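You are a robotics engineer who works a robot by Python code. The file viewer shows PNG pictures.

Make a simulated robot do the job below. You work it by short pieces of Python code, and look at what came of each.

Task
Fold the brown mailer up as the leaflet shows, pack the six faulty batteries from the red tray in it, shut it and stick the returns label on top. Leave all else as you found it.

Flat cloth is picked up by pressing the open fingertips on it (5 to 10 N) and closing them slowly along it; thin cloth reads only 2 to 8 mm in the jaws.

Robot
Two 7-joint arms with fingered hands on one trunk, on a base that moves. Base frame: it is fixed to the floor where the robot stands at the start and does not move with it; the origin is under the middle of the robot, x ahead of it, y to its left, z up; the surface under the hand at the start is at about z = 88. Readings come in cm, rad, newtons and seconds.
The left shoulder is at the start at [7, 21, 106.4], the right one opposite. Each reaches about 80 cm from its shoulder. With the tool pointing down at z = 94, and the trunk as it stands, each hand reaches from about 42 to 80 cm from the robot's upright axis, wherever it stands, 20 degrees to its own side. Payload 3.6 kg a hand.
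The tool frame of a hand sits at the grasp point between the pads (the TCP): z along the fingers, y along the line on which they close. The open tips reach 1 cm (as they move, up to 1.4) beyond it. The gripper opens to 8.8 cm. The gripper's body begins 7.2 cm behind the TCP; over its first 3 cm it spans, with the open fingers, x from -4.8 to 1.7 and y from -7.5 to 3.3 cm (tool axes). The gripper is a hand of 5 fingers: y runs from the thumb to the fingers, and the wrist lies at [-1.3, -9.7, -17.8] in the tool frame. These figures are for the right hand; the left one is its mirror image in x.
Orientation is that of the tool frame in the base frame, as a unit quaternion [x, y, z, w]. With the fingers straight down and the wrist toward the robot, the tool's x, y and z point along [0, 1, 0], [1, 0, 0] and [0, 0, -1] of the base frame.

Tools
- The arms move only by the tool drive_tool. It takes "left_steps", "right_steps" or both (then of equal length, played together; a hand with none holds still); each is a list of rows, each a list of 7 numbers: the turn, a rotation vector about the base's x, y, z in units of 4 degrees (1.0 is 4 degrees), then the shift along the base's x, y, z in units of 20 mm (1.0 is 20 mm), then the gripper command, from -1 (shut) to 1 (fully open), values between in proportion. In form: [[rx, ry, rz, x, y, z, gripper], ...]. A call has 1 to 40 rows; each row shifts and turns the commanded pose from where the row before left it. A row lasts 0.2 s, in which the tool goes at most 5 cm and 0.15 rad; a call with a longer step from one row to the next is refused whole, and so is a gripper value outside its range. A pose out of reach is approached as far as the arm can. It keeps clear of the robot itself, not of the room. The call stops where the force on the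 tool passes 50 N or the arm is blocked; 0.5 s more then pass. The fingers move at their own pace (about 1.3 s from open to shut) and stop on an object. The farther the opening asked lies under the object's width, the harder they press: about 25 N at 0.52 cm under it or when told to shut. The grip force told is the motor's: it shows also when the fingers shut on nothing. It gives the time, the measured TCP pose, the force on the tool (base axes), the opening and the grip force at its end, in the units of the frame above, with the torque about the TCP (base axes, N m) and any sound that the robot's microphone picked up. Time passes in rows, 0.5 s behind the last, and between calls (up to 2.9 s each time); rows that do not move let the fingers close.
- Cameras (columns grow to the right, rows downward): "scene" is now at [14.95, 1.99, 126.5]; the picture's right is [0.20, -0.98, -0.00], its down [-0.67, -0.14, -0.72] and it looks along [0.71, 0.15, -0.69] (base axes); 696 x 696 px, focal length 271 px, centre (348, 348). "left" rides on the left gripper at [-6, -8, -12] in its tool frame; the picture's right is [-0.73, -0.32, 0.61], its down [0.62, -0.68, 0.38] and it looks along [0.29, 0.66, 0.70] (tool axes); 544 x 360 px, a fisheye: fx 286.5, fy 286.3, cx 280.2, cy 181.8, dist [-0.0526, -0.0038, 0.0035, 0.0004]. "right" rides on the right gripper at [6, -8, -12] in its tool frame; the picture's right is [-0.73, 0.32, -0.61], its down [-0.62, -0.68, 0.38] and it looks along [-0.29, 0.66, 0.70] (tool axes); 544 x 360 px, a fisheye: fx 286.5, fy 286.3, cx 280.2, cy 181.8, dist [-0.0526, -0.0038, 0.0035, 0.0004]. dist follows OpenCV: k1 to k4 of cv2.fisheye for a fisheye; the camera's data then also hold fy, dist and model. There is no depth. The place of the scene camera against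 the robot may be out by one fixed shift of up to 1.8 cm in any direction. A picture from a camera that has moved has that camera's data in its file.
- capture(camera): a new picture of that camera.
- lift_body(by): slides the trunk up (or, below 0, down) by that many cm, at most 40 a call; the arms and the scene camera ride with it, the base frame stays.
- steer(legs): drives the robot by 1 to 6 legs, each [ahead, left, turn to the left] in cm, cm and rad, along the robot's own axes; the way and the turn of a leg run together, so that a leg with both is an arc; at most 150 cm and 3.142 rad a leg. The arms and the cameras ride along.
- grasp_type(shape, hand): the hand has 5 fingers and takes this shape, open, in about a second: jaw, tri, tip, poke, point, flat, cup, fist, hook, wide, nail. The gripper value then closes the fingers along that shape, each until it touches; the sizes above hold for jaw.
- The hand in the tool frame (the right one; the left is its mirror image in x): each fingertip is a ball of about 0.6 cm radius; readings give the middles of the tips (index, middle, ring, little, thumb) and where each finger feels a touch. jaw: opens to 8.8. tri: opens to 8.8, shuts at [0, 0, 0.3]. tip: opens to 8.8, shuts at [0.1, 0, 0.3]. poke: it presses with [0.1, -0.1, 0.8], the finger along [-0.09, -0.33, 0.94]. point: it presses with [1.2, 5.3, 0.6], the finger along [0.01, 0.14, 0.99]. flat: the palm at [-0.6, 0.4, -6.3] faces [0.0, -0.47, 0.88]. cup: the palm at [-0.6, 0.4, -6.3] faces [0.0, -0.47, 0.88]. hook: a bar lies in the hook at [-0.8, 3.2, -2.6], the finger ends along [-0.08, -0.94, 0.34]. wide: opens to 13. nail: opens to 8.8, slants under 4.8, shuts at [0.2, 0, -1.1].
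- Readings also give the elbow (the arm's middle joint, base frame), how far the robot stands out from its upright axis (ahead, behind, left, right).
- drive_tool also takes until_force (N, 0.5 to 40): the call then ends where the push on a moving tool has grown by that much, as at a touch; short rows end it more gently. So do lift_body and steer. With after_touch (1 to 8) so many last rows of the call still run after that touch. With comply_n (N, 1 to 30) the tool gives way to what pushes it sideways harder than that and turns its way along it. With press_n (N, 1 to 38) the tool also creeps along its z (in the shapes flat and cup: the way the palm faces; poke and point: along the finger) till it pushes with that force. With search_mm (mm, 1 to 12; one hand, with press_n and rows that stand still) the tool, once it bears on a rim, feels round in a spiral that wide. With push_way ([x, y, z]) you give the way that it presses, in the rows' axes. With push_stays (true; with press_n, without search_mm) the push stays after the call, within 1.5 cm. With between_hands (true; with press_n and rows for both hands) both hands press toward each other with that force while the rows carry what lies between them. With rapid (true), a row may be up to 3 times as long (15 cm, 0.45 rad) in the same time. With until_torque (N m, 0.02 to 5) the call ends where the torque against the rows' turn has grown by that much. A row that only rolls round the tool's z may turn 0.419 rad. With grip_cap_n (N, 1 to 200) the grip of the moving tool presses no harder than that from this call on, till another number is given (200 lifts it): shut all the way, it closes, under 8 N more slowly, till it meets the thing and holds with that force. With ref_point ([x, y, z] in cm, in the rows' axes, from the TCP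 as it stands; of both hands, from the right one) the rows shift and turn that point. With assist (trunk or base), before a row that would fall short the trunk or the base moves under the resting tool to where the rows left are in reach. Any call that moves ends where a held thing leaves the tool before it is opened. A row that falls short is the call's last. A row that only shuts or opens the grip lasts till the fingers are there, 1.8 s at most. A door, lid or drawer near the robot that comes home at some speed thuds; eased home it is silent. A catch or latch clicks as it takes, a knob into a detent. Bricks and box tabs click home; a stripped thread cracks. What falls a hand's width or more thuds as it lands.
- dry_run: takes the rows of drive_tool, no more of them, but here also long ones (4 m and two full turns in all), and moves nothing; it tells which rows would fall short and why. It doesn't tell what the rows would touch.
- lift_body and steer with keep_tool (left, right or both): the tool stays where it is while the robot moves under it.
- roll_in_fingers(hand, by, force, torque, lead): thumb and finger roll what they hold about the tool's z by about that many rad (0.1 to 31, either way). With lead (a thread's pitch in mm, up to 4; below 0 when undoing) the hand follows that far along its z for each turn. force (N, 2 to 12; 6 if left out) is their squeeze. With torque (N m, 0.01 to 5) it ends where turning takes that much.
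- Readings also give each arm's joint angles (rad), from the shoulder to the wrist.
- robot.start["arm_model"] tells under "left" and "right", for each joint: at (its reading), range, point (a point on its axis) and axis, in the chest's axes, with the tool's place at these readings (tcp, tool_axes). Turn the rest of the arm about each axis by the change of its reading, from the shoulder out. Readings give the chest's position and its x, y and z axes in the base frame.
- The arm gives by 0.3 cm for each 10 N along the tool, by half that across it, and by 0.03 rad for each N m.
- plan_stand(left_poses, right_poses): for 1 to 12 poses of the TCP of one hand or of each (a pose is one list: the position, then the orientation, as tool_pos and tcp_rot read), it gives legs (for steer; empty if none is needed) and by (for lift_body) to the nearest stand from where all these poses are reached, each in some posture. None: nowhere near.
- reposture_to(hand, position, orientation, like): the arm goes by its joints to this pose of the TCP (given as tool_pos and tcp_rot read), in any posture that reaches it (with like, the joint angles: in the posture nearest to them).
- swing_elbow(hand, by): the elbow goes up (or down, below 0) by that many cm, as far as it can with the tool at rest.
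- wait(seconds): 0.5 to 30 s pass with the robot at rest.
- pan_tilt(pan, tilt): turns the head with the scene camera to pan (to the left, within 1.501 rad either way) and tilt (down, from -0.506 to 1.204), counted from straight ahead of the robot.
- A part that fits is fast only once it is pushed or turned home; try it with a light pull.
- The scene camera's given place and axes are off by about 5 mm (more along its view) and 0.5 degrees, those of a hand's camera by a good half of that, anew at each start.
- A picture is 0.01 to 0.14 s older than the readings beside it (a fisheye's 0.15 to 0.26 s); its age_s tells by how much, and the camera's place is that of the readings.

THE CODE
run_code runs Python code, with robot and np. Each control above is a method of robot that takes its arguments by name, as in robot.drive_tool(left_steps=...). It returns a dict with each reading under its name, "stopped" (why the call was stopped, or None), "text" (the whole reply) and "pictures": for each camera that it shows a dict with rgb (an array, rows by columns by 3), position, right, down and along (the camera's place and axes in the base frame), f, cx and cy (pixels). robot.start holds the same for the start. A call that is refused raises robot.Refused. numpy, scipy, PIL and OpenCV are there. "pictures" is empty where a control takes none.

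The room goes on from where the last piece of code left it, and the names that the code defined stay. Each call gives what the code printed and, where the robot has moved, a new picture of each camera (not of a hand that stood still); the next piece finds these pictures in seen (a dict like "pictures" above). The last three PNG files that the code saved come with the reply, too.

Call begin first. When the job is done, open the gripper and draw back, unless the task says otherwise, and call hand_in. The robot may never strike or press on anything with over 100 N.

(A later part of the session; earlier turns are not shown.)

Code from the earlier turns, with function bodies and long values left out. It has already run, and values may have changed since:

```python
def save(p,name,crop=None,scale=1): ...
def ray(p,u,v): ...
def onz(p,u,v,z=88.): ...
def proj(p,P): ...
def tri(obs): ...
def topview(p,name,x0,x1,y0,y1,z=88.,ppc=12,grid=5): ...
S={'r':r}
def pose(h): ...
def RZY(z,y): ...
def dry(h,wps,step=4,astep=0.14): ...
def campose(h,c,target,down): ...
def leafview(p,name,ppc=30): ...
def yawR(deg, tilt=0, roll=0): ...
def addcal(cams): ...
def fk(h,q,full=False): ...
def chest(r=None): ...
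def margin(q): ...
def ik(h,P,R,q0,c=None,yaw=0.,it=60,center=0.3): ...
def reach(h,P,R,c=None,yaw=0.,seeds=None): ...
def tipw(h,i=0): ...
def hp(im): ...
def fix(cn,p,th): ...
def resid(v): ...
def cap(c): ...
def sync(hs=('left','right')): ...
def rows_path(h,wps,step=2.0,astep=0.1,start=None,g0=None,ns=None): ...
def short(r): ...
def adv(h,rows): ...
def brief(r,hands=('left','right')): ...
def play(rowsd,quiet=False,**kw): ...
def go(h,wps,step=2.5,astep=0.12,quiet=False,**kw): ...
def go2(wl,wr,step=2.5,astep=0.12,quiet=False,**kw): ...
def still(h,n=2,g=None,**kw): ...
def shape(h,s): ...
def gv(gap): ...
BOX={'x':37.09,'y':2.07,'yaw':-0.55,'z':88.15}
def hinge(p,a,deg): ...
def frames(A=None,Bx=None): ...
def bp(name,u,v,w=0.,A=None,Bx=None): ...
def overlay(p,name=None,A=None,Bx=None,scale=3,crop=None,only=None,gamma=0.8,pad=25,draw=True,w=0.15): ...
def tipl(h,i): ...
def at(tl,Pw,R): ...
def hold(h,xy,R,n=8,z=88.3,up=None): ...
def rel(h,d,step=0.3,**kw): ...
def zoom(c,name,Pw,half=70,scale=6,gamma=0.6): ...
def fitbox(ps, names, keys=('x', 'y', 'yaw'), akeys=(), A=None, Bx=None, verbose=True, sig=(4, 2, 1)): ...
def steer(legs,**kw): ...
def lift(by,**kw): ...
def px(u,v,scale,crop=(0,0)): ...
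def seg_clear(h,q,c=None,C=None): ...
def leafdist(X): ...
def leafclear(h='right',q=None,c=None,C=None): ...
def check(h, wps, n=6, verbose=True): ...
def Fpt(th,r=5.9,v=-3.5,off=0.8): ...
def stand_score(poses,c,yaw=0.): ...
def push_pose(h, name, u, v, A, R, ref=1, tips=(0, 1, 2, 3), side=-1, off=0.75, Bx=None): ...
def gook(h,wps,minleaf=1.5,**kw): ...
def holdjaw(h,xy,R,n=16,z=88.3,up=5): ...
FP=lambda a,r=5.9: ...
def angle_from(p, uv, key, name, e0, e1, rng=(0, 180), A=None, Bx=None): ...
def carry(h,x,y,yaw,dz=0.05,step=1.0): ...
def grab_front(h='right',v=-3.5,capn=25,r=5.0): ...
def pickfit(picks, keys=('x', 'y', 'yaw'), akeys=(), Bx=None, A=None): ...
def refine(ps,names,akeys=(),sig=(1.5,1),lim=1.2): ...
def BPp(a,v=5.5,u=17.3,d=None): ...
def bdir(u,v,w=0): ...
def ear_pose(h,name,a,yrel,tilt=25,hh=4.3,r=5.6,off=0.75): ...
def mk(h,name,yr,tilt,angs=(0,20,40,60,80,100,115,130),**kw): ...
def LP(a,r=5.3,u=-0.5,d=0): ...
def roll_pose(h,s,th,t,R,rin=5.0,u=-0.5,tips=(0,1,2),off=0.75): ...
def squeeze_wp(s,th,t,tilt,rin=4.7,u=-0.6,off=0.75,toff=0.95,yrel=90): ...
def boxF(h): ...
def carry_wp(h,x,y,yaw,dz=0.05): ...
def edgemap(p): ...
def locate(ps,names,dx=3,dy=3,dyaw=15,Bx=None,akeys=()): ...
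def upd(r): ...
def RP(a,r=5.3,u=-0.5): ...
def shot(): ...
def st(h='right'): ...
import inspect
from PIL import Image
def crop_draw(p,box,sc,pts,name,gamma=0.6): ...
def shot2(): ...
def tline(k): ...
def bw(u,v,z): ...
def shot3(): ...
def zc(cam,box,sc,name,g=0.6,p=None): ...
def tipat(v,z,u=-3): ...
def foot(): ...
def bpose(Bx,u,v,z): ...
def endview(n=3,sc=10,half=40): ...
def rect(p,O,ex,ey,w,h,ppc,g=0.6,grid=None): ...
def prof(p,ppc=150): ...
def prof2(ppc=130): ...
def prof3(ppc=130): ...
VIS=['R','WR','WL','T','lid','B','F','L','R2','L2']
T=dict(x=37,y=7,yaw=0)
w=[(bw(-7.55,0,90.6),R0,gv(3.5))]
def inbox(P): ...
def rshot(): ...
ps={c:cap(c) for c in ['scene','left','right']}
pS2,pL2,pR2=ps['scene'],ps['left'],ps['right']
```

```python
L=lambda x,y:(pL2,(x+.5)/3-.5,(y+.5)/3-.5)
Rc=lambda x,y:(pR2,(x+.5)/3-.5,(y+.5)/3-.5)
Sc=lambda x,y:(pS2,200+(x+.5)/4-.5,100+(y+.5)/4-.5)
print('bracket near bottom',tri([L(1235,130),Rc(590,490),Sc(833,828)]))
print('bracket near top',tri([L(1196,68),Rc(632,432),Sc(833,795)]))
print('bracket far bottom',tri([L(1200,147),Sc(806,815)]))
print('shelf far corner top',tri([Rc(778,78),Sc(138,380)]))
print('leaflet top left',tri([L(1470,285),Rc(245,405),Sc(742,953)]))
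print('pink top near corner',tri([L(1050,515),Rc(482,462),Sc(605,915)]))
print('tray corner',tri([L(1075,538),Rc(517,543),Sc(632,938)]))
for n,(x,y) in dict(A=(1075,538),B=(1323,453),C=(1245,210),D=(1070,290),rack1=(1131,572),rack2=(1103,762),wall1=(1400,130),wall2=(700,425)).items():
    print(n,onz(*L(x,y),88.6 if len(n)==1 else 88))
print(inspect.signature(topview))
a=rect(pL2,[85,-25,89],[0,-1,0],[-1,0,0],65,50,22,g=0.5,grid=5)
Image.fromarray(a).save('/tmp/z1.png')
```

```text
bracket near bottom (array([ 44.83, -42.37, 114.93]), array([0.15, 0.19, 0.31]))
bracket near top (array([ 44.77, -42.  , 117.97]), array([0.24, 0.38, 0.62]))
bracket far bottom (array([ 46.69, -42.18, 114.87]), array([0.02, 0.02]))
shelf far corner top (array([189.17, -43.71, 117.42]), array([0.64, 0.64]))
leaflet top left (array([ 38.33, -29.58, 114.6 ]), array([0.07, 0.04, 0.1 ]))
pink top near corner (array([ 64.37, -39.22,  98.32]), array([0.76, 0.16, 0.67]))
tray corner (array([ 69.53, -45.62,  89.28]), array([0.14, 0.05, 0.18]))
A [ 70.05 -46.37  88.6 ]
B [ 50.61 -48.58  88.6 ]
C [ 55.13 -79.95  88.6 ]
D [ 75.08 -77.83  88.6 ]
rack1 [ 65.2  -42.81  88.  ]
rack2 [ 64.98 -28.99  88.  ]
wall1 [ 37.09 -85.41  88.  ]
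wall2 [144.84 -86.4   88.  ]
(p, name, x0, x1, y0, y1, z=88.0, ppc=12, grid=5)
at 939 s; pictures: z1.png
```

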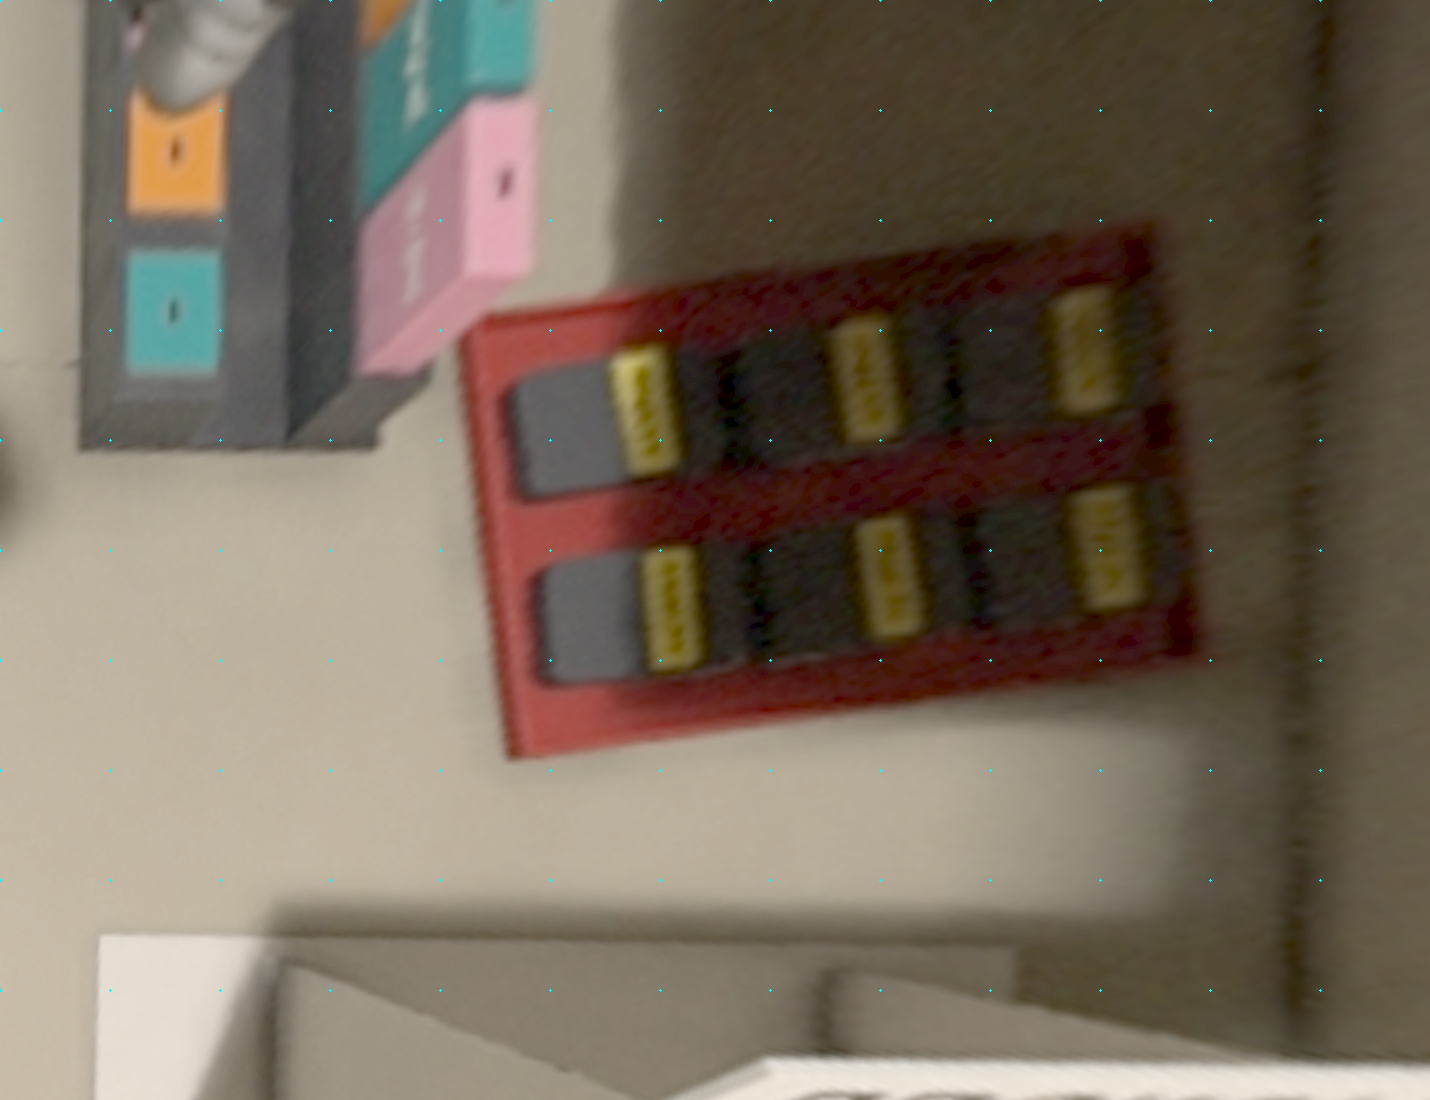

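```python
from scipy.spatial.transform import Rotation as Rot
import scipy; print(scipy.__version__)
AM=robot.start['arm_model']
class Arm:
    def __init__(s,h):
        m=AM[h]; s.h=h; s.q0=np.array(m['at']); s.rng=np.array(m['range']); s.pt=np.array(m['point']); s.ax=np.array(m['axis']); s.ax/=np.linalg.norm(s.ax,axis=1)[:,None]
        s.tcp=np.array(m['tcp']); s.R0=Rot.from_matrix(np.array(m['tool_axes']).T)
        s.S=s.pt[1]; s.E=s.pt[3]; s.W=s.pt[5]; s.wt=s.R0.inv().apply(s.W-s.tcp)
        qs=np.linspace(0.0,s.rng[3,1]+0.3,500); Ws=s.E+Rot.from_rotvec((qs-s.q0[3])[:,None]*s.ax[3]).apply(s.W-s.E)
        d=np.linalg.norm(Ws-s.S,axis=1); i=np.argmax(d); s.qs=qs[i:]; s.ds=d[i:]
    def fk(s,q):
        R=Rot.identity(); t=np.zeros(3); out=[]
        for i in range(7):
            Ri=Rot.from_rotvec((q[i]-s.q0[i])*s.ax[i]); ti=s.pt[i]-Ri.apply(s.pt[i])
            t=t+R.apply(ti); R=R*Ri; out.append((R,t))
        f=lambda i,p: out[i][0].apply(p)+out[i][1]
        return dict(S=s.S,E=f(2,s.E),E3=f(2,s.pt[2]+s.ax[2]*((s.E-s.pt[2])@s.ax[2])),E5=f(3,s.pt[4]+s.ax[4]*((s.E-s.pt[4])@s.ax[4])),W=f(4,s.W),P=f(6,s.tcp),R=out[6][0]*s.R0,a4=out[2][0].apply(s.ax[3]))
    def dec(s,R,i0):
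        a,b,c=s.ax[i0:i0+3]; M=R.as_matrix(); t=M@c; sols=[]
        # a.(Rb c) = a.t
        A=a@c-(a@b)*(b@c); B=a@np.cross(b,c); C=t@a-(a@b)*(b@c); r=np.hypot(A,B); ph=np.arctan2(B,A)
        for sg in (1,-1):
            t2=ph+sg*np.arccos(np.clip(C/r,-1,1)); Rb=Rot.from_rotvec(t2[:,None]*b); v=Rb.apply(c)
            vp=v-(v@a)[:,None]*a; tp=t-(t@a)[:,None]*a
            t1=np.arctan2(np.cross(vp,tp)@a,(vp*tp).sum(1))
            Rr=(Rot.from_rotvec(t1[:,None]*a)*Rb).inv()*R; rv=Rr.as_rotvec(); t3=rv@c
            q=np.stack([t1,t2,t3],1)+s.q0[i0:i0+3]; mid=s.rng[i0:i0+3].mean(1)
            sols.append((q-mid+np.pi)%(2*np.pi)-np.pi+mid)
        return sols
    def ikall(s,P,R,n=72):
        W=P+R.apply(s.wt); d=np.linalg.norm(W-s.S)
        if d>s.ds[0]-0.05 or d<s.ds[-1]: return None
        q4=np.interp(d,s.ds[::-1],s.qs[::-1]); R4=Rot.from_rotvec((q4-s.q0[3])*s.ax[3]); W0=s.E+R4.apply(s.W-s.E)
        a=(W0-s.S)/np.linalg.norm(W0-s.S); b=(W-s.S)/d; c=np.cross(a,b); Ra=Rot.from_rotvec(c/max(np.linalg.norm(c),1e-9)*np.arctan2(np.linalg.norm(c),a@b))
        psi=np.linspace(0,2*np.pi,n,endpoint=False); Rs=Rot.from_rotvec(psi[:,None]*b)*Ra
        Rw=(Rs*R4).inv()*(R*s.R0.inv())
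        E3=s.pt[2]+s.ax[2]*((s.E-s.pt[2])@s.ax[2]); E5=s.E+R4.apply(s.pt[4]+s.ax[4]*((s.E-s.pt[4])@s.ax[4])-s.E)
        E=s.S+Rs.apply(s.E-s.S); E3=s.S+Rs.apply(E3-s.S); E5=s.S+Rs.apply(E5-s.S)
        qs=s.dec(Rs,0); qw=s.dec(Rw,4); Q=[];I=[]
        for a_ in qs:
            for b_ in qw: Q.append(np.hstack([a_,np.full((n,1),q4),b_])); I.append(np.arange(n))
        Q=np.vstack(Q); I=np.concatenate(I); mg=np.minimum(Q-s.rng[:,0],s.rng[:,1]-Q).min(1)
        return dict(Q=Q,mg=mg,E=E[I],E3=E3[I],E5=E5[I],W=W,S=s.S)
ARM={h:Arm(h) for h in ('left','right')}
def chest():
    r=S['r']; return np.array(r['chest position']),Rot.from_matrix(np.array(r['chest axes']).T)
c,Rc_=chest()
for h in ARM:
    f=ARM[h].fk(S['r'][h+'_joint angles']); print(h,c+Rc_.apply(f['P']),pose(h)[0],c+Rc_.apply(f['E']),S['r'][h+'_elbow'],ARM[h].ds[[0,-1]])
    o=ARM[h].ikall(f['P'],f['R']); k=np.argmin(np.abs(o['Q']-S['r'][h+'_joint angles']).max(1)); print(o['Q'][k],S['r'][h+'_joint angles'])
r=robot.pan_tilt(pan=-1.45,tilt=0.9); upd(r)
pS3=cap('scene'); zc('scene',(0,0,696,696),2,'/tmp/z1.png',g=0.6,p=pS3);
```

```text
1.16.1
left [ 50.02 -16.03 121.03] [ 50.23 -16.16 120.85] [ 26.44  20.02 132.66] [26.49, 20.45, 132.67] [60.07 15.6 ]
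[ 1.61 -0.2  -1.43  0.87  1.39 -0.79  0.15] [1.62, -0.194, -1.459, 0.869, 1.421, -0.778, 0.152]
right [ 28.09 -44.25 125.97] [ 28.31 -44.28 125.81] [-11.32 -41.86 122.87] [-11.53, -41.75, 123.07] [60.09 15.58]
[ 2.27  2.04 -1.7   2.11  1.32 -1.19  0.23] [2.297, 2.042, -1.714, 2.107, 1.318, -1.199, 0.227]
at 941 s; pictures: scene, z1.png
```

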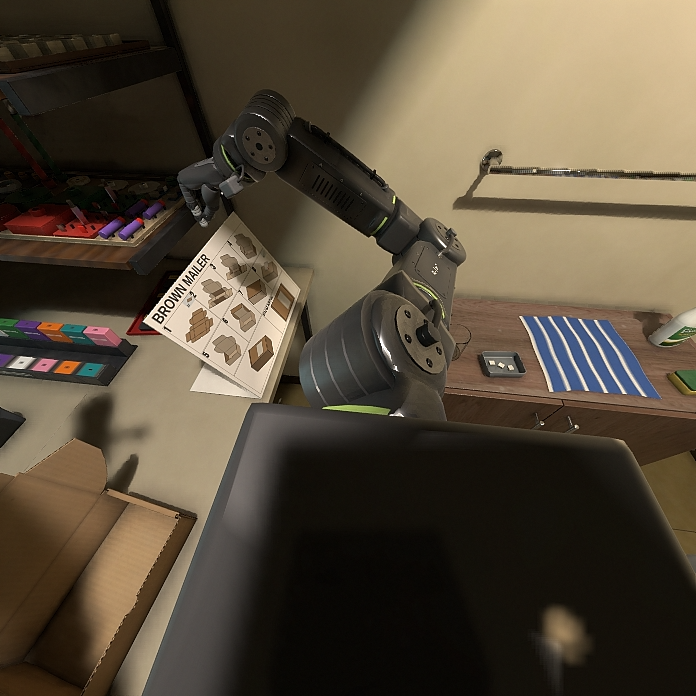

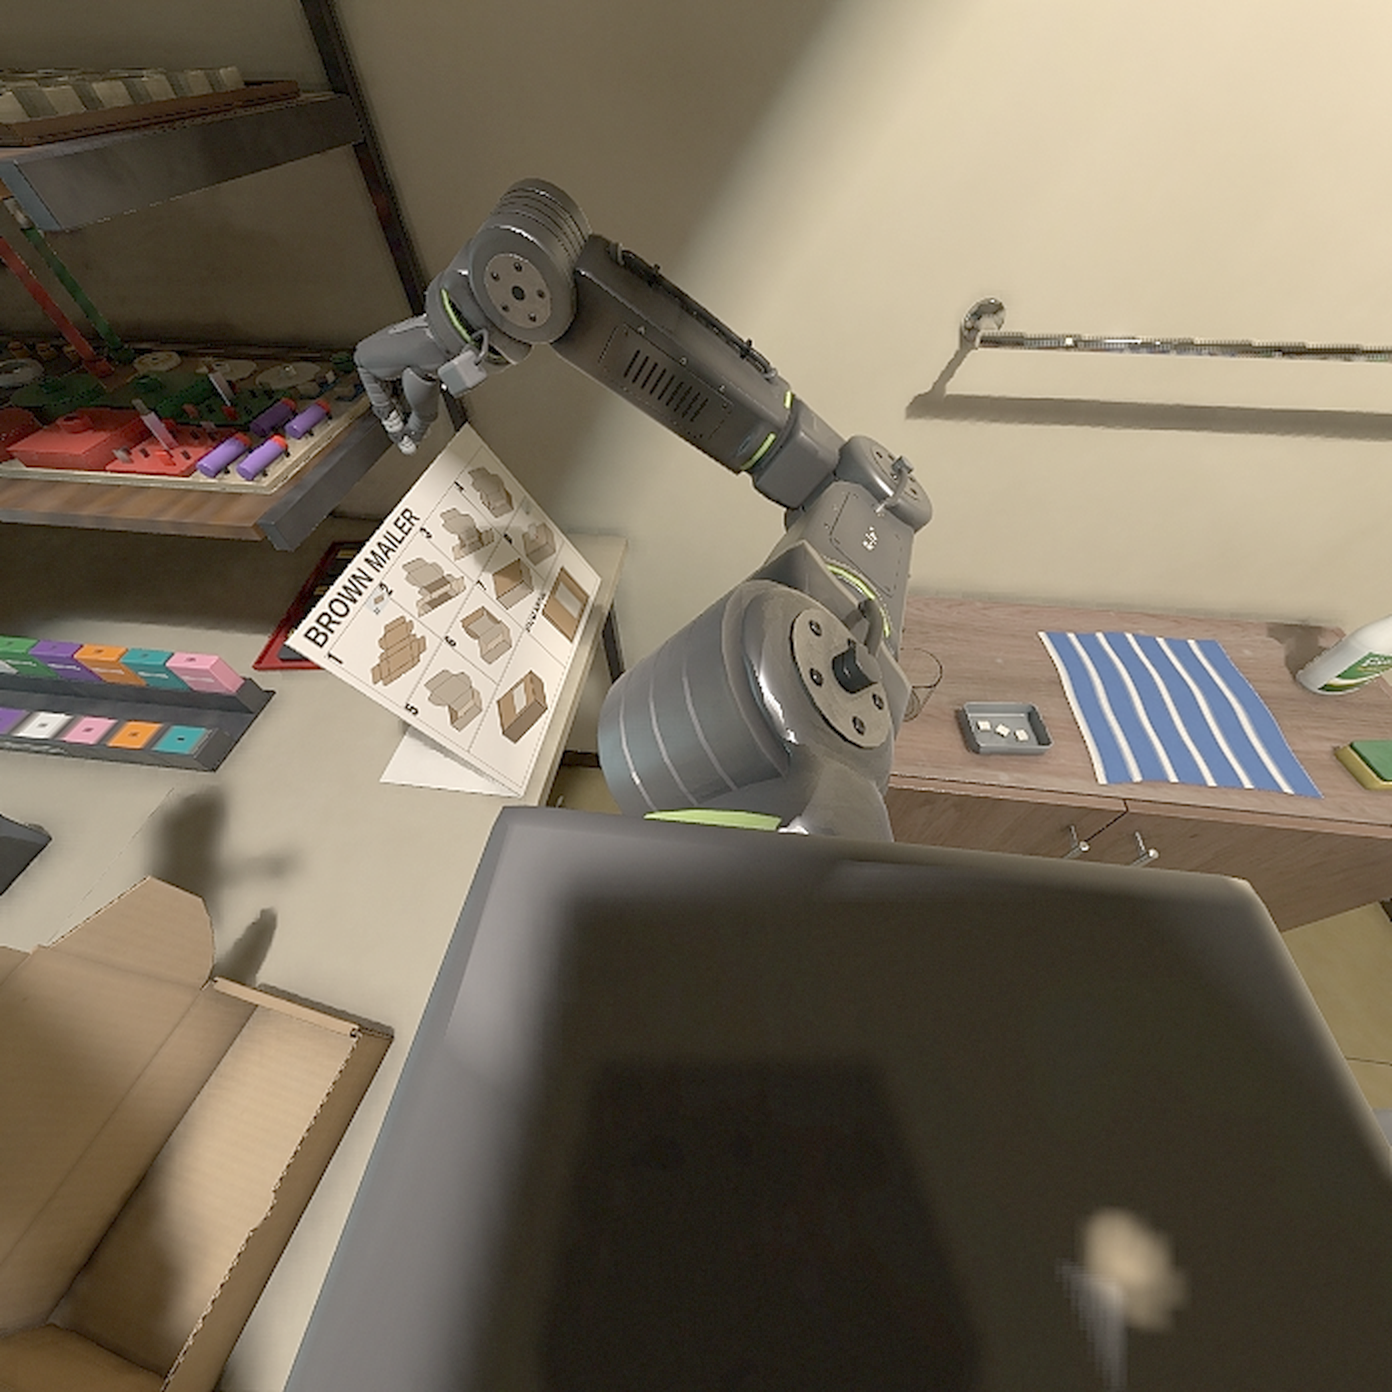

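```python
def sd_box(P,lo,hi):
    d=np.maximum(np.array(lo)-P,P-np.array(hi)); return np.linalg.norm(np.maximum(d,0),axis=-1)+np.minimum(d.max(-1),0)
def sd_seg2(Q,a,b):
    a=np.array(a);b=np.array(b); t=np.clip(((Q-a)@(b-a))/((b-a)@(b-a)),0,1); return np.linalg.norm(Q-a-t[...,None]*(b-a),axis=-1)
def sd_leaf(P):
    Q=P[...,[0,2]]; d=sd_seg2(Q,(23.2,88),(38.3,114.6))-0.3; dy=np.maximum(np.maximum(P[...,1]+29.5,-73-P[...,1]),0)
    d1=np.hypot(np.maximum(d,0),dy)
    d=np.minimum(sd_seg2(Q,(42,88),(35,108)),sd_seg2(Q,(33,88),(33,104))); dy=np.maximum(np.maximum(P[...,1]+37,-66-P[...,1]),0)
    return np.minimum(d1,np.hypot(d,dy))
OBS=dict(shelf=((44.8,-86,115.8),(190,-42,118)),brk=((44.7,-86,114.8),(46.8,-42,118)),items=((47,-86,118),(190,-46,124)),shelf2=((44.7,-86,136),(190,-42,146)),
  rack=((65,-43,80),(130,-29,91.5)),rack2=((65,-43,80),(130,-37,98.8)),wall=((-200,-100,0),(200,-85,300)),part=((70,-1.5,80),(200,14,190)),stand=((78,-21,80),(92,-5,96)),side=((-120,-90,0),(0,-52,84)))
def sdf(P,extra=None,table=True):
    D={'leaf':sd_leaf(P)}
    for k,(lo,hi) in {**OBS,**(extra or {})}.items(): D[k]=sd_box(P,lo,hi)
    if table: D['table']=sd_box(P,(21.5,-86,84),(190,33.6,88))
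    return D
HS=np.array([[-1.3,-9.7,-17.8,5.0],[-1.3,-7,-14,4.6],[-1.3,-4,-10.5,4.0],[-1.4,0,-8,3.6],[-1.4,3,-5,3.2],[-1.4,3.5,-2.5,2.3],[0,-4.5,-6,2.0],[6,-8,-12,2.8],[4,-9,-15,2.0]])
def hand_spheres(h,P,R):
    s=HS.copy()
    if h=='left': s[:,0]*=-1
    return P+R.apply(s[:,:3]),s[:,3]
def arm_spheres(Sh,E3,E5,W):
    t=np.array([0,.2,.4,.6,.8,1.])[:,None]; A=Sh+t*(E3[...,None,:]-Sh); t=np.array([0,.2,.4,.6,.8])[:,None]; B=E5[...,None,:]+t*(W-E5[...,None,:])
    return np.concatenate([A,B],-2),np.array([7.5,7,6.5,6.5,6.5,7, 7,5.5,5.5,5.2,5])
def best_cfg(h,P,R,stand,extra=None,mmin=0.1,n=48):
    bx,by,hd,cz=stand; Rb=Rot.from_euler('z',hd,degrees=True); c=np.array([bx,by,cz])
    o=ARM[h].ikall(Rb.inv().apply(P-c),Rb.inv()*R,n)
    if o is None: return None
    ok=o['mg']>mmin
    if not ok.any(): return None
    tw=lambda X:c+Rb.apply(X)
    A,r=arm_spheres(tw(o['S']),tw(o['E3'][ok]),tw(o['E5'][ok]),tw(o['W']))
    D=sdf(A,extra); cl=np.min([(d-r).min(-1) for d in D.values()],0)
    sc=np.minimum(cl,6)+3*np.minimum(o['mg'][ok],0.4); k=np.argmax(sc)
    who=min(D,key=lambda n:(D[n][k]-r).min())
    return dict(cl=cl[k],who=who,mg=o['mg'][ok][k],q=o['Q'][ok][k],E=tw(o['E'][ok][k]))
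def hand_cl(h,P,R,extra=None):
    A,r=hand_spheres(h,P,R); D=sdf(A,extra,table=False); who=min(D,key=lambda n:(D[n]-r).min()); return (D[who]-r).min(),who
BAT={'n1':(57.5,-53.5),'n2':(58.8,-63.3),'n3':(60,-73),'f1':(66.7,-52.5),'f2':(67.8,-62.3),'f3':(69,-72)}
import time,itertools
t0=time.time()
stands=list(itertools.product((1,),(-24,-18,-12,-6),(-80,-65,-50,-35),(104,111,118)))
for nm,yaw in [('n1',7),('f1',7),('n1',-15),('f1',-15),('n2',-15),('f2',-15),('n1',-82),('n2',-82),('f2',-82),('n3',-82),('f3',-82)]:
    P=np.array([*BAT[nm],89.3]); R=yawR(yaw,0)
    res=[(best_cfg('left',P,R,s),s) for s in stands]; res=[x for x in res if x[0]]
    res.sort(key=lambda x:-x[0]['cl'])
    print(nm,yaw,'hand',hand_cl('left',P,R),[(round(r['cl'],1),r['who'],round(r['mg'],2),s) for r,s in res[:2]])
print(time.time()-t0)
```

```text
n1 7 hand (np.float64(2.7540416794228078), 'brk') [(np.float64(-1.2), 'leaf', np.float64(0.1), (1, -18, -35, 111)), (np.float64(-1.3), 'leaf', np.float64(0.12), (1, -18, -35, 118))]
f1 7 hand (np.float64(3.700000000000003), 'shelf') [(np.float64(1.8), 'shelf', np.float64(0.1), (1, -24, -35, 118)), (np.float64(1.5), 'shelf', np.float64(0.13), (1, -24, -35, 104))]
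n1 -15 hand (np.float64(2.8783777815301823), 'brk') [(np.float64(2.7), 'brk', np.float64(0.11), (1, -6, -50, 111)), (np.float64(2.6), 'brk', np.float64(0.12), (1, -6, -50, 104))]
f1 -15 hand (np.float64(3.5039172173399056), 'rack2') [(np.float64(4.7), 'shelf', np.float64(0.11), (1, -18, -35, 104)), (np.float64(4.6), 'leaf', np.float64(0.11), (1, -24, -35, 118))]
n2 -15 hand (np.float64(3.251848005261891), 'brk') [(np.float64(0.9), 'leaf', np.float64(0.11), (1, -12, -65, 104)), (np.float64(0.6), 'leaf', np.float64(0.1), (1, -12, -65, 111))]
f2 -15 hand (np.float64(3.700000000000003), 'shelf') [(np.float64(1.9), 'leaf', np.float64(0.1), (1, -12, -80, 104)), (np.float64(1.7), 'leaf', np.float64(0.14), (1, -18, -65, 104))]
n1 -82 hand (np.float64(3.700000000000003), 'shelf') [(np.float64(5.7), 'shelf', np.float64(0.27), (1, -18, -65, 118)), (np.float64(5.7), 'shelf', np.float64(0.28), (1, -6, -80, 111))]
n2 -82 hand (np.float64(3.700000000000003), 'shelf') [(np.float64(5.0), 'shelf', np.float64(0.25), (1, -18, -50, 104)), (np.float64(4.9), 'shelf', np.float64(0.27), (1, -12, -65, 104))]
f2 -82 hand (np.float64(3.700000000000003), 'shelf') [(np.float64(3.2), 'leaf', np.float64(0.39), (1, -18, -65, 104)), (np.float64(3.0), 'leaf', np.float64(0.4), (1, -12, -80, 104))]
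n3 -82 hand (np.float64(3.700000000000003), 'shelf') [(np.float64(-2.6), 'leaf', np.float64(0.39), (1, -18, -80, 104)), (np.float64(-2.7), 'leaf', np.float64(0.5), (1, -18, -80, 111))]
f3 -82 hand (np.float64(3.700000000000003), 'shelf') [(np.float64(-4.5), 'leaf', np.float64(0.54), (1, -24, -80, 118)), (np.float64(-4.5), 'leaf', np.float64(0.26), (1, -24, -80, 104))]
0.47988009452819824
at 941 s; pictures: none, as the robot has not moved
```

```python
for n,(x,y) in dict(sb1=(895,778),sb2=(1390,820),sb3=(905,598)).items():
    print(n,[onz(pS3,x/2,y/2,z) for z in (75,85)])
def search(P,R,stands,extra=None,mmin=0.1):
    res=[(best_cfg('left',P,R,s,extra,mmin),s) for s in stands]; res=[x for x in res if x[0]]
    res.sort(key=lambda x:-x[0]['cl']); return res
for bx in (1,4,7):
    stands=list(itertools.product((bx,),(-24,-20,-16,-12,-8),(-85,-75,-65,-55),(104,112)))
    for nm,yaw,tilt,dy in [('n3',-82,0,0),('f3',-82,0,0),('n3',-15,0,2),('f3',-15,0,2),('n3',-70,45,-5),('f3',-60,45,-5),('f3',-60,55,-5),('f3',-60,30,-5)]:
        P=np.array([BAT[nm][0],BAT[nm][1]+dy,89.3]); R=yawR(yaw,tilt)
        print(bx,nm,yaw,tilt,[(round(float(r['cl']),1),r['who'],round(float(r['mg']),2),s) for r,s in search(P,R,stands)[:2]])
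```

```text
sb1 [array([-28.1 , -45.13,  75.  ]), array([-24.69, -39.08,  85.  ])]
sb2 [array([-99.1 , -45.73,  75.  ]), array([-86.16, -39.6 ,  85.  ])]
sb3 [array([-34.77, -87.52,  75.  ]), array([-30.47, -75.79,  85.  ])]
1 n3 -82 0 [(-1.5, 'leaf', 0.31, (1, -16, -75, 104)), (-1.7, 'leaf', 0.33, (1, -20, -65, 104))]
1 f3 -82 0 [(-4.4, 'leaf', 0.37, (1, -20, -85, 112)), (-4.5, 'leaf', 0.24, (1, -24, -85, 104))]
1 n3 -15 0 [(-2.8, 'brk', 0.21, (1, -24, -85, 112)), (-3.4, 'leaf', 0.17, (1, -20, -85, 112))]
1 f3 -15 0 [(-4.0, 'brk', 0.42, (1, -20, -85, 112)), (-4.0, 'leaf', 0.18, (1, -20, -75, 112))]
1 n3 -70 45 [(2.9, 'table', 0.84, (1, -16, -65, 104)), (2.8, 'leaf', 0.83, (1, -12, -75, 104))]
1 f3 -60 45 [(1.1, 'leaf', 0.77, (1, -16, -75, 104)), (0.9, 'leaf', 0.77, (1, -20, -65, 104))]
1 f3 -60 55 [(0.4, 'table', 0.54, (1, -16, -75, 104)), (0.4, 'leaf', 0.53, (1, -20, -65, 104))]
1 f3 -60 30 [(-0.4, 'leaf', 0.57, (1, -16, -75, 104)), (-0.5, 'leaf', 0.57, (1, -20, -65, 104))]
4 n3 -82 0 [(0.4, 'leaf', 0.41, (4, -16, -75, 104)), (0.3, 'leaf', 0.38, (4, -20, -65, 104))]
4 f3 -82 0 [(-2.5, 'leaf', 0.34, (4, -20, -75, 104)), (-2.6, 'leaf', 0.32, (4, -24, -65, 104))]
4 n3 -15 0 [(-2.1, 'leaf', 0.12, (4, -16, -75, 104)), (-2.1, 'leaf', 0.1, (4, -12, -85, 104))]
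4 f3 -15 0 [(-2.5, 'leaf', 0.21, (4, -16, -75, 104)), (-2.6, 'leaf', 0.22, (4, -20, -65, 104))]
4 n3 -70 45 [(3.7, 'table', 0.66, (4, -16, -65, 104)), (3.6, 'table', 0.71, (4, -12, -75, 104))]
4 f3 -60 45 [(3.2, 'leaf', 0.62, (4, -16, -65, 104)), (3.2, 'table', 0.62, (4, -12, -75, 104))]
4 f3 -60 55 [(1.1, 'leaf', 0.41, (4, -20, -65, 104)), (1.0, 'table', 0.45, (4, -16, -75, 104))]
4 f3 -60 30 [(1.7, 'leaf', 0.81, (4, -16, -75, 104)), (1.5, 'leaf', 0.41, (4, -20, -65, 104))]
7 n3 -82 0 [(2.9, 'leaf', 0.38, (7, -12, -75, 104)), (2.8, 'leaf', 0.39, (7, -16, -65, 104))]
7 f3 -82 0 [(-0.8, 'leaf', 0.43, (7, -20, -75, 104)), (-0.8, 'leaf', 0.4, (7, -16, -85, 104))]
7 n3 -15 0 [(-0.8, 'leaf', 0.11, (7, -12, -75, 104)), (-1.1, 'leaf', 0.13, (7, -16, -65, 104))]
7 f3 -15 0 [(0.1, 'leaf', 0.12, (7, -20, -65, 104)), (0.1, 'leaf', 0.14, (7, -16, -75, 104))]
7 n3 -70 45 [(4.3, 'leaf', 0.35, (7, -8, -85, 104)), (4.3, 'table', 0.45, (7, -16, -65, 104))]
7 f3 -60 45 [(3.3, 'leaf', 0.6, (7, -12, -75, 112)), (3.3, 'table', 0.61, (7, -16, -65, 112))]
7 f3 -60 55 [(1.6, 'rack2', 0.18, (7, -20, -65, 104)), (1.4, 'rack2', 0.32, (7, -24, -55, 104))]
7 f3 -60 30 [(3.6, 'rack2', 0.64, (7, -12, -75, 104)), (3.6, 'rack2', 0.56, (7, -8, -85, 104))]
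at 941 s; pictures: none, as the robot has not moved
```

```python
upd(robot.pan_tilt(pan=0,tilt=0.75))
gook('left',[(np.array([45,5,123.]),yawR(-40,5),-1),(np.array([44,16,122.]),yawR(-25,0),gv(3.5))],step=3)
steer([[-12,0,0]]); sync(['left','right'])
print(pose('left')[0],pose('right')[0])
T=dict(x=46,y=19.5,yaw=-5)
w=[(bw(-7.55,0,100),yawR(BOX['yaw']-8,0)),(bw(-7.55,0,90.6),yawR(BOX['yaw']-8,0)),(bpose(T,-7.55,0,90.6),yawR(T['yaw']-8,0))]
for cz in (130,122,116): print(cz,stand_score({'left':w},[-22,8,cz]))
r=robot.dry_run(left_steps=[[0,0,0,0,0,-1,0]]); print(r['text'], r.keys())
```

```text
Traceback (most recent call last):
  File "code143", line 3, in <module>
    gook('left',[(np.array([45,5,123.]),yawR(-40,5),-1),(np.array([44,16,122.]),yawR(-25,0),gv(3.5))],step=3)
    ~~~~^^^^^^^^^^^^^^^^^^^^^^^^^^^^^^^^^^^^^^^^^^^^^^^^^^^^^^^^^^^^^^^^^^^^^^^^^^^^^^^^^^^^^^^^^^^^^^^^^^^^^
  File "code29", line 9, in gook
    o=check(h,wps,verbose=False)
  File "code24", line 13, in check
    q,err,el=ik(h,P+(P1-P)*s,Rot.from_rotvec(rv*s)*R,q,it=14,center=0.05)
             ~~^^^^^^^^^^^^^^^^^^^^^^^^^^^^^^^^^^^^^^^^^^^^^^^^^^^^^^^^^^
  File "code10", line 23, in ik
    Pt=C.T@(np.array(P)-c);Tt=C.T@R.as_matrix();q=np.array(q0,float)
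       ^^^
AttributeError: 'scipy.spatial.transform._rotation.Rotation' object has no attribute 'T'
at 943 s; pictures: scene
```

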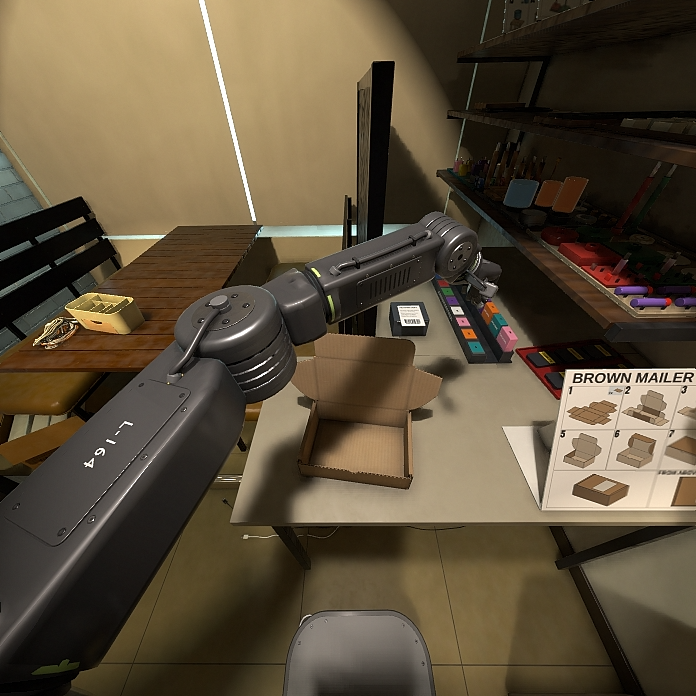

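```python
import types
new=set('AM L Rc Sc T c C P R P0 w w2 p p2 a b r q o f k h u v z ims ps tips vm dv v0 acc uv im pts best Pw Rl Rr Rp Rv Rn R0 Pv ti tm roll d stands search rect prof foot chest OBS HS BAT sdf STD LOG bw bpose zc tline inbox t0 res nm yaw tilt VIS wps Arm ARM Rc_ n x y'.split())
for name,fn in list(globals().items()):
    if isinstance(fn,types.FunctionType) and fn.__code__.co_filename.startswith('code') and int(fn.__code__.co_filename[4:])<82:
        def names(co):
            s=set()
            import dis
            for ins in dis.get_instructions(co):
                if ins.opname=='LOAD_GLOBAL': s.add(ins.argval)
            for cc in co.co_consts:
                if isinstance(cc,types.CodeType): s|=names(cc)
            return s
        hit=names(fn.__code__)&new
        if hit: print(name,fn.__code__.co_filename,hit)
import dis
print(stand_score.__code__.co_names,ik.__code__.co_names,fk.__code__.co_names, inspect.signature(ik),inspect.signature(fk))
```

```text
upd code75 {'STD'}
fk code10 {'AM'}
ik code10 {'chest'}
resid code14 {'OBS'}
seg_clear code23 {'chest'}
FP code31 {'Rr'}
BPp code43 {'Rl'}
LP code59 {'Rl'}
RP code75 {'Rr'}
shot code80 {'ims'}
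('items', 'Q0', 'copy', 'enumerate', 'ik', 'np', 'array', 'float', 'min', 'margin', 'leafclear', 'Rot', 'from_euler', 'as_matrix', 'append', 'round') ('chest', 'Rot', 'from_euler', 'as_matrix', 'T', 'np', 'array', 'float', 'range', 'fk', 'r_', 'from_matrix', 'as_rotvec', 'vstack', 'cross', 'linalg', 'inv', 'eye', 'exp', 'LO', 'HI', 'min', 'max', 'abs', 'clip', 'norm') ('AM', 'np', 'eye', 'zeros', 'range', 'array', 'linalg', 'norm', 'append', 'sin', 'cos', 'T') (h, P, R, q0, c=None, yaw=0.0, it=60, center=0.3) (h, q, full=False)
at 943 s; pictures: none, as the robot has not moved
```

```python
def chestR():
    r=S['r']; return np.array(r['chest position']),Rot.from_matrix(np.array(r['chest axes']).T)
def chest():
    r=S['r']; return np.array(r['chest position']),np.array(r['chest axes']).T
try:
    o=fk('left',np.array(S['r']['left_joint angles'])); c_,C_=chest(); print(c_+C_@o[0],pose('left')[0])
    check('left',[(np.array([45,5,123.]),yawR(-40,5)),(np.array([44,16,122.]),yawR(-25,0))])
except Exception as e:
    import traceback; traceback.print_exc()
```

```text
[ 50.07 -16.   120.98] [ 50.24 -16.2  120.82]
left margin,leaf,err [(0.35, 19.9, 0.0), (0.32, 35.3, 0.0)] elbow [ 20.94  46.46 138.83]
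at 943 s; pictures: none, as the robot has not moved
```

```python
gook('left',[(np.array([45,5,123.]),yawR(-40,5),-1),(np.array([43,12,122.]),yawR(-22,0),gv(3.5))],step=3)
steer([[-13,0,0]]); sync(['left','right'])
print(pose('left')[0],pose('right')[0])
T=dict(x=46,y=19.5,yaw=-5)
w=[(bw(-7.55,0,100),yawR(BOX['yaw']-8,0)),(bw(-7.55,0,90.6),yawR(BOX['yaw']-8,0)),(bpose(T,-7.55,0,90.6),yawR(T['yaw']-8,0))]
for cz in (130,122,116): print(cz,stand_score({'left':w},[-23,8,cz]))
r=robot.dry_run(left_steps=[[0,0,0,0,0,-1,0]]); print(r['text'], r.keys())
```

```text
L [ 43.32  11.95 121.85] err [ 0.32 -0.05 -0.15] 0.00 F [1.0, -0.4, -0.4] gap 3.47 gf 0.0 mg 0.18 
steer None [-22.89, 7.66, -0.0] [-22.52, 7.94, 130.5]
[ 30.65  11.86 121.62] [ 15.72 -44.32 125.72]
130 [0.44]
122 [0.44]
116 [0.44]
every row is in reach
left fingertips at the last pose, as now bent (base frame): [[32.4, 10.6, 119.5], [32.9, 11.9, 119.5], [33.4, 13.2, 119.8], [34.1, 14.4, 120.7], [28.2, 12.9, 119.6]] dict_keys(['stopped', 'text', 'every row is in reach', 'left fingertips at the last pose, as now bent (base frame)', 'pictures'])
at 948 s; pictures: scene, right, left
```

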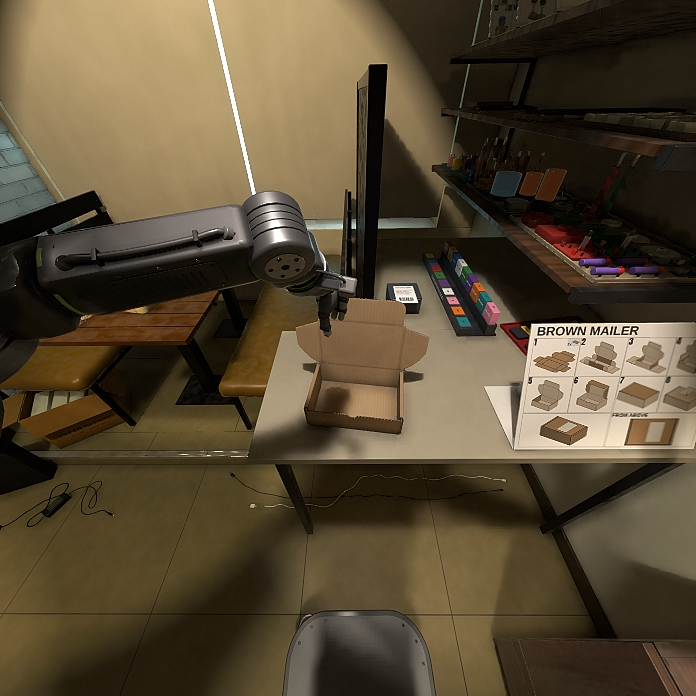

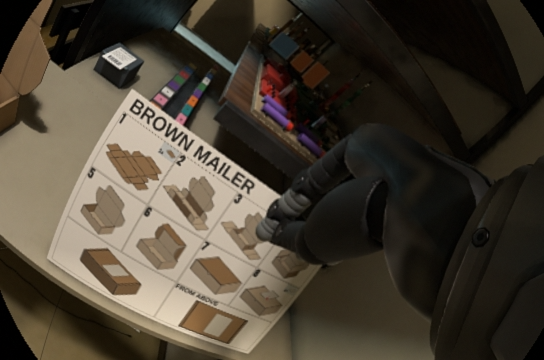

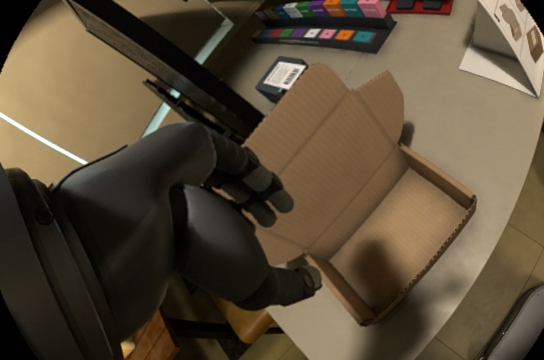

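```python
ps={c:cap(c) for c in ['scene','left']}
locate([ps['scene'],ps['left']],VIS,dx=1,dy=1,dyaw=3)
def move_box(T,h='left',off=-11,mid=None):
    R0=yawR(BOX['yaw']+off,0)
    gook(h,[(bw(-7.55,0,101),R0,gv(3.8))],step=2.5)
    gook(h,[(bw(-7.55,0,90.8),R0,gv(3.8))],step=1.2,until_force=6)
    still(h,5,-1,grip_cap_n=14)
    w=[(bpose(M,-7.55,0,90.8),yawR(M['yaw']+off,0),-1) for M in (mid or [])+[T]]
    gook(h,w,step=0.9,astep=0.04)
    still(h,4,gv(3.8)); rel(h,[0,0,10],step=1.5)
    BOX.update(T)
    ps={c:cap(c) for c in ['scene',h]}
    locate([ps['scene'],ps[h]],VIS,dx=2.5,dy=2.5,dyaw=14)
    overlay(ps['scene'],'/tmp/z3.png',scale=5)
move_box(T)
```

```text
grid (np.float32(1.1139245), {'x': 36.46, 'y': 7.57, 'yaw': -8.6})
fit {'x': 36.75, 'y': 7.49, 'yaw': -8.68} {} 2.064
  L [ 29.13   8.76 101.21] err [-0.16  0.13  0.21] 0.01 F [0.9, 0.5, 0.3] gap 3.85 gf 0.1 mg 0.35 
  L [29.13  8.73 91.02] err [-0.16  0.1   0.22] 0.01 F [-1.0, -0.6, -0.9] gap 3.85 gf 0.1 mg 0.49 
  L [29.11  8.7  91.01] err [-0.18  0.07  0.21] 0.01 F [0.1, -0.2, 0.7] gap 0.0 gf 14.1 mg 0.49 ('touch', [[-0.51, 0.24, 0.33], [0.96, -0.2, 0.45], [2.3, -0.59, 0.14], None, [-0.03, -0.27, 0.17]])
  L [38.15 20.32 91.11] err [-0.33  0.16  0.31] 0.00 F [-0.2, -0.6, -0.4] gap 0.0 gf 13.9 mg 0.65 ('touch', [[-0.5, 0.25, 0.33], [0.89, -0.16, 0.35], [2.27, -0.5, 0.08], None, [0.11, -0.26, 0.24]])
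  L [38.29 20.32 91.01] err [-0.19  0.16  0.21] 0.00 F [-0.5, -0.1, -0.1] gap 3.76 gf 0.1 mg 0.65 
  L [ 38.44  20.32 101.17] err [-0.04  0.16  0.37] 0.00 F [0.2, 0.3, 0.6] gap 3.76 gf 0.1 mg 0.63 
grid (np.float32(0.69722617), {'x': 45.5, 'y': 20.0, 'yaw': -1.0})
fit {'x': 45.29, 'y': 20.0, 'yaw': -1.54} {} 1.592
/tmp/z3.png crop (224, 254, 396, 427) scale 5
at 965 s; pictures: scene, left, z3.png
```

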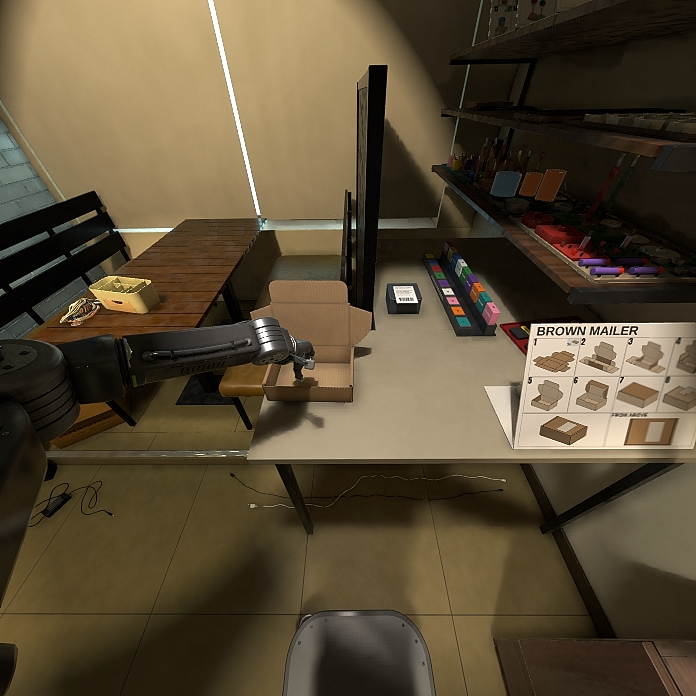

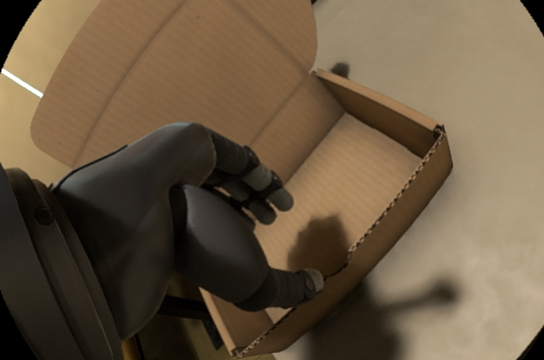

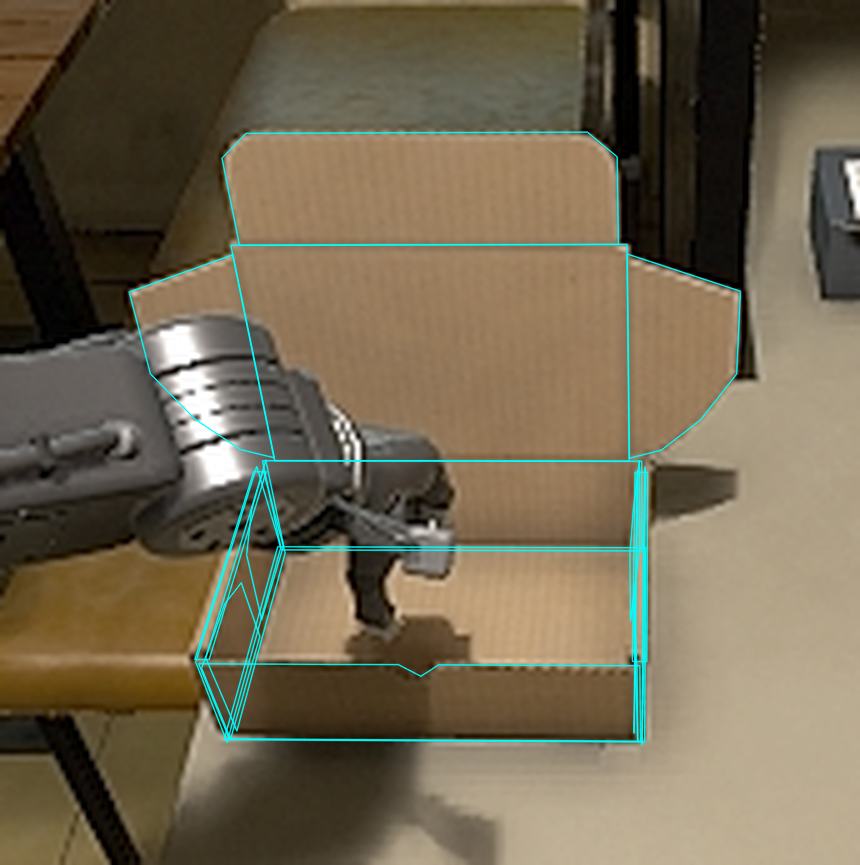

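```python
p=cap('scene')
print('sideboard corner',onz(p,494,640,77),onz(p,494,640,80))
for z in (20,30): print(z,'base',onz(p,360,611,z),onz(p,283,690,z),onz(p,438,690,z),onz(p,300,620,z),onz(p,422,622,z))
print('cables',onz(p,255,505,0),onz(p,310,510,0),onz(p,330,497,0),onz(p,350,480,0),onz(p,395,497,0))
for yaw,tilt,roll in [(-85,20,0),(-85,30,20),(-85,30,-20),(-95,40,0)]:
    R=yawR(yaw,tilt,roll); print(yaw,tilt,roll,R.apply([0.29,0.66,0.70])); check('left',[(np.array([30,15,108.]),yawR(-50,10)),(np.array([24,-2,106.]),R)])
```

```text
sideboard corner [ -7.74 -16.6   77.  ] [ -7.7  -15.55  80.  ]
20 base [-1.14  6.85 20.  ] [-17.97  30.78  20.  ] [-18.4  -15.82  20.  ] [-3.11 27.42 20.  ] [ -4.04 -14.03  20.  ]
30 base [-1.57  7.04 30.  ] [-17.12  29.14  30.  ] [-17.52 -13.9   30.  ] [-3.4  26.03 30.  ] [ -4.26 -12.24  30.  ]
cables [38.71 57.82  0.  ] [36.07 29.8   0.  ] [41.87 20.07  0.  ] [50.09  9.67  0.  ] [ 41.38 -13.21   0.  ]
-85 20 0 [ 0.36 -0.83 -0.43]
left margin,leaf,err [(0.61, 41.4, 0.0), (0.62, 27.0, 0.0)] elbow [ 12.65  39.51 125.63]
-85 30 20 [ 0.58 -0.8  -0.15]
left margin,leaf,err [(0.61, 41.4, 0.0), (0.55, 28.1, 0.0)] elbow [ 10.36  42.29 121.39]
-85 30 -20 [ 0.12 -0.94 -0.33]
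left margin,leaf,err [(0.61, 41.4, 0.0), (0.53, 27.3, 0.0)] elbow [ 11.21  37.45 118.56]
-95 40 0 [ 0.21 -0.98 -0.11]
left margin,leaf,err [(0.61, 41.4, 0.0), (0.58, 28.4, 0.0)] elbow [  8.73  39.52 115.28]
at 965 s; pictures: none, as the robot has not moved
```

```python
opts=[(np.array([14,38,102.]),yawR(-110,30,-20)),(np.array([12,36,102.]),yawR(-120,30,-20)),(np.array([14,40,102.]),yawR(-100,30,-25))]
for P,R in opts:
    print(R.apply([0.29,0.66,0.70])); check('left',[(np.array([28,26,106.]),yawR(-45,10)),(P,R)])
```

```text
[-0.29 -0.9  -0.33]
left margin,leaf,err [(0.53, 45.9, 0.0), (0.0, 55.0, 14.5)] elbow [  2.68  53.48 128.08]
[-0.45 -0.84 -0.33]
left margin,leaf,err [(0.53, 45.9, 0.0), (0.0, 54.7, 13.4)] elbow [  4.45  52.13 129.63]
[-0.2  -0.93 -0.33]
left margin,leaf,err [(0.53, 45.9, 0.0), (0.0, 55.4, 15.8)] elbow [  1.25  54.4  127.21]
at 965 s; pictures: none, as the robot has not moved
```

```python
upd(robot.pan_tilt(pan=0,tilt=1.2))
pD=cap('scene'); zc('scene',(0,200,696,696),2,'/tmp/z1.png',g=0.5,p=pD)
print(pD['position'],tline('chest pos'))
upd(robot.pan_tilt(pan=1.2,tilt=1.2))
pD2=cap('scene'); zc('scene',(0,0,696,696),2,'/tmp/z2.png',g=0.5,p=pD2)
print(pD2['position'])
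```

```text
[-10.32   9.35 146.93] chest position: [-22.62, 7.98, 130.48]
[-14.7   15.34 146.95]
at 968 s; pictures: scene, z1.png, z2.png
```

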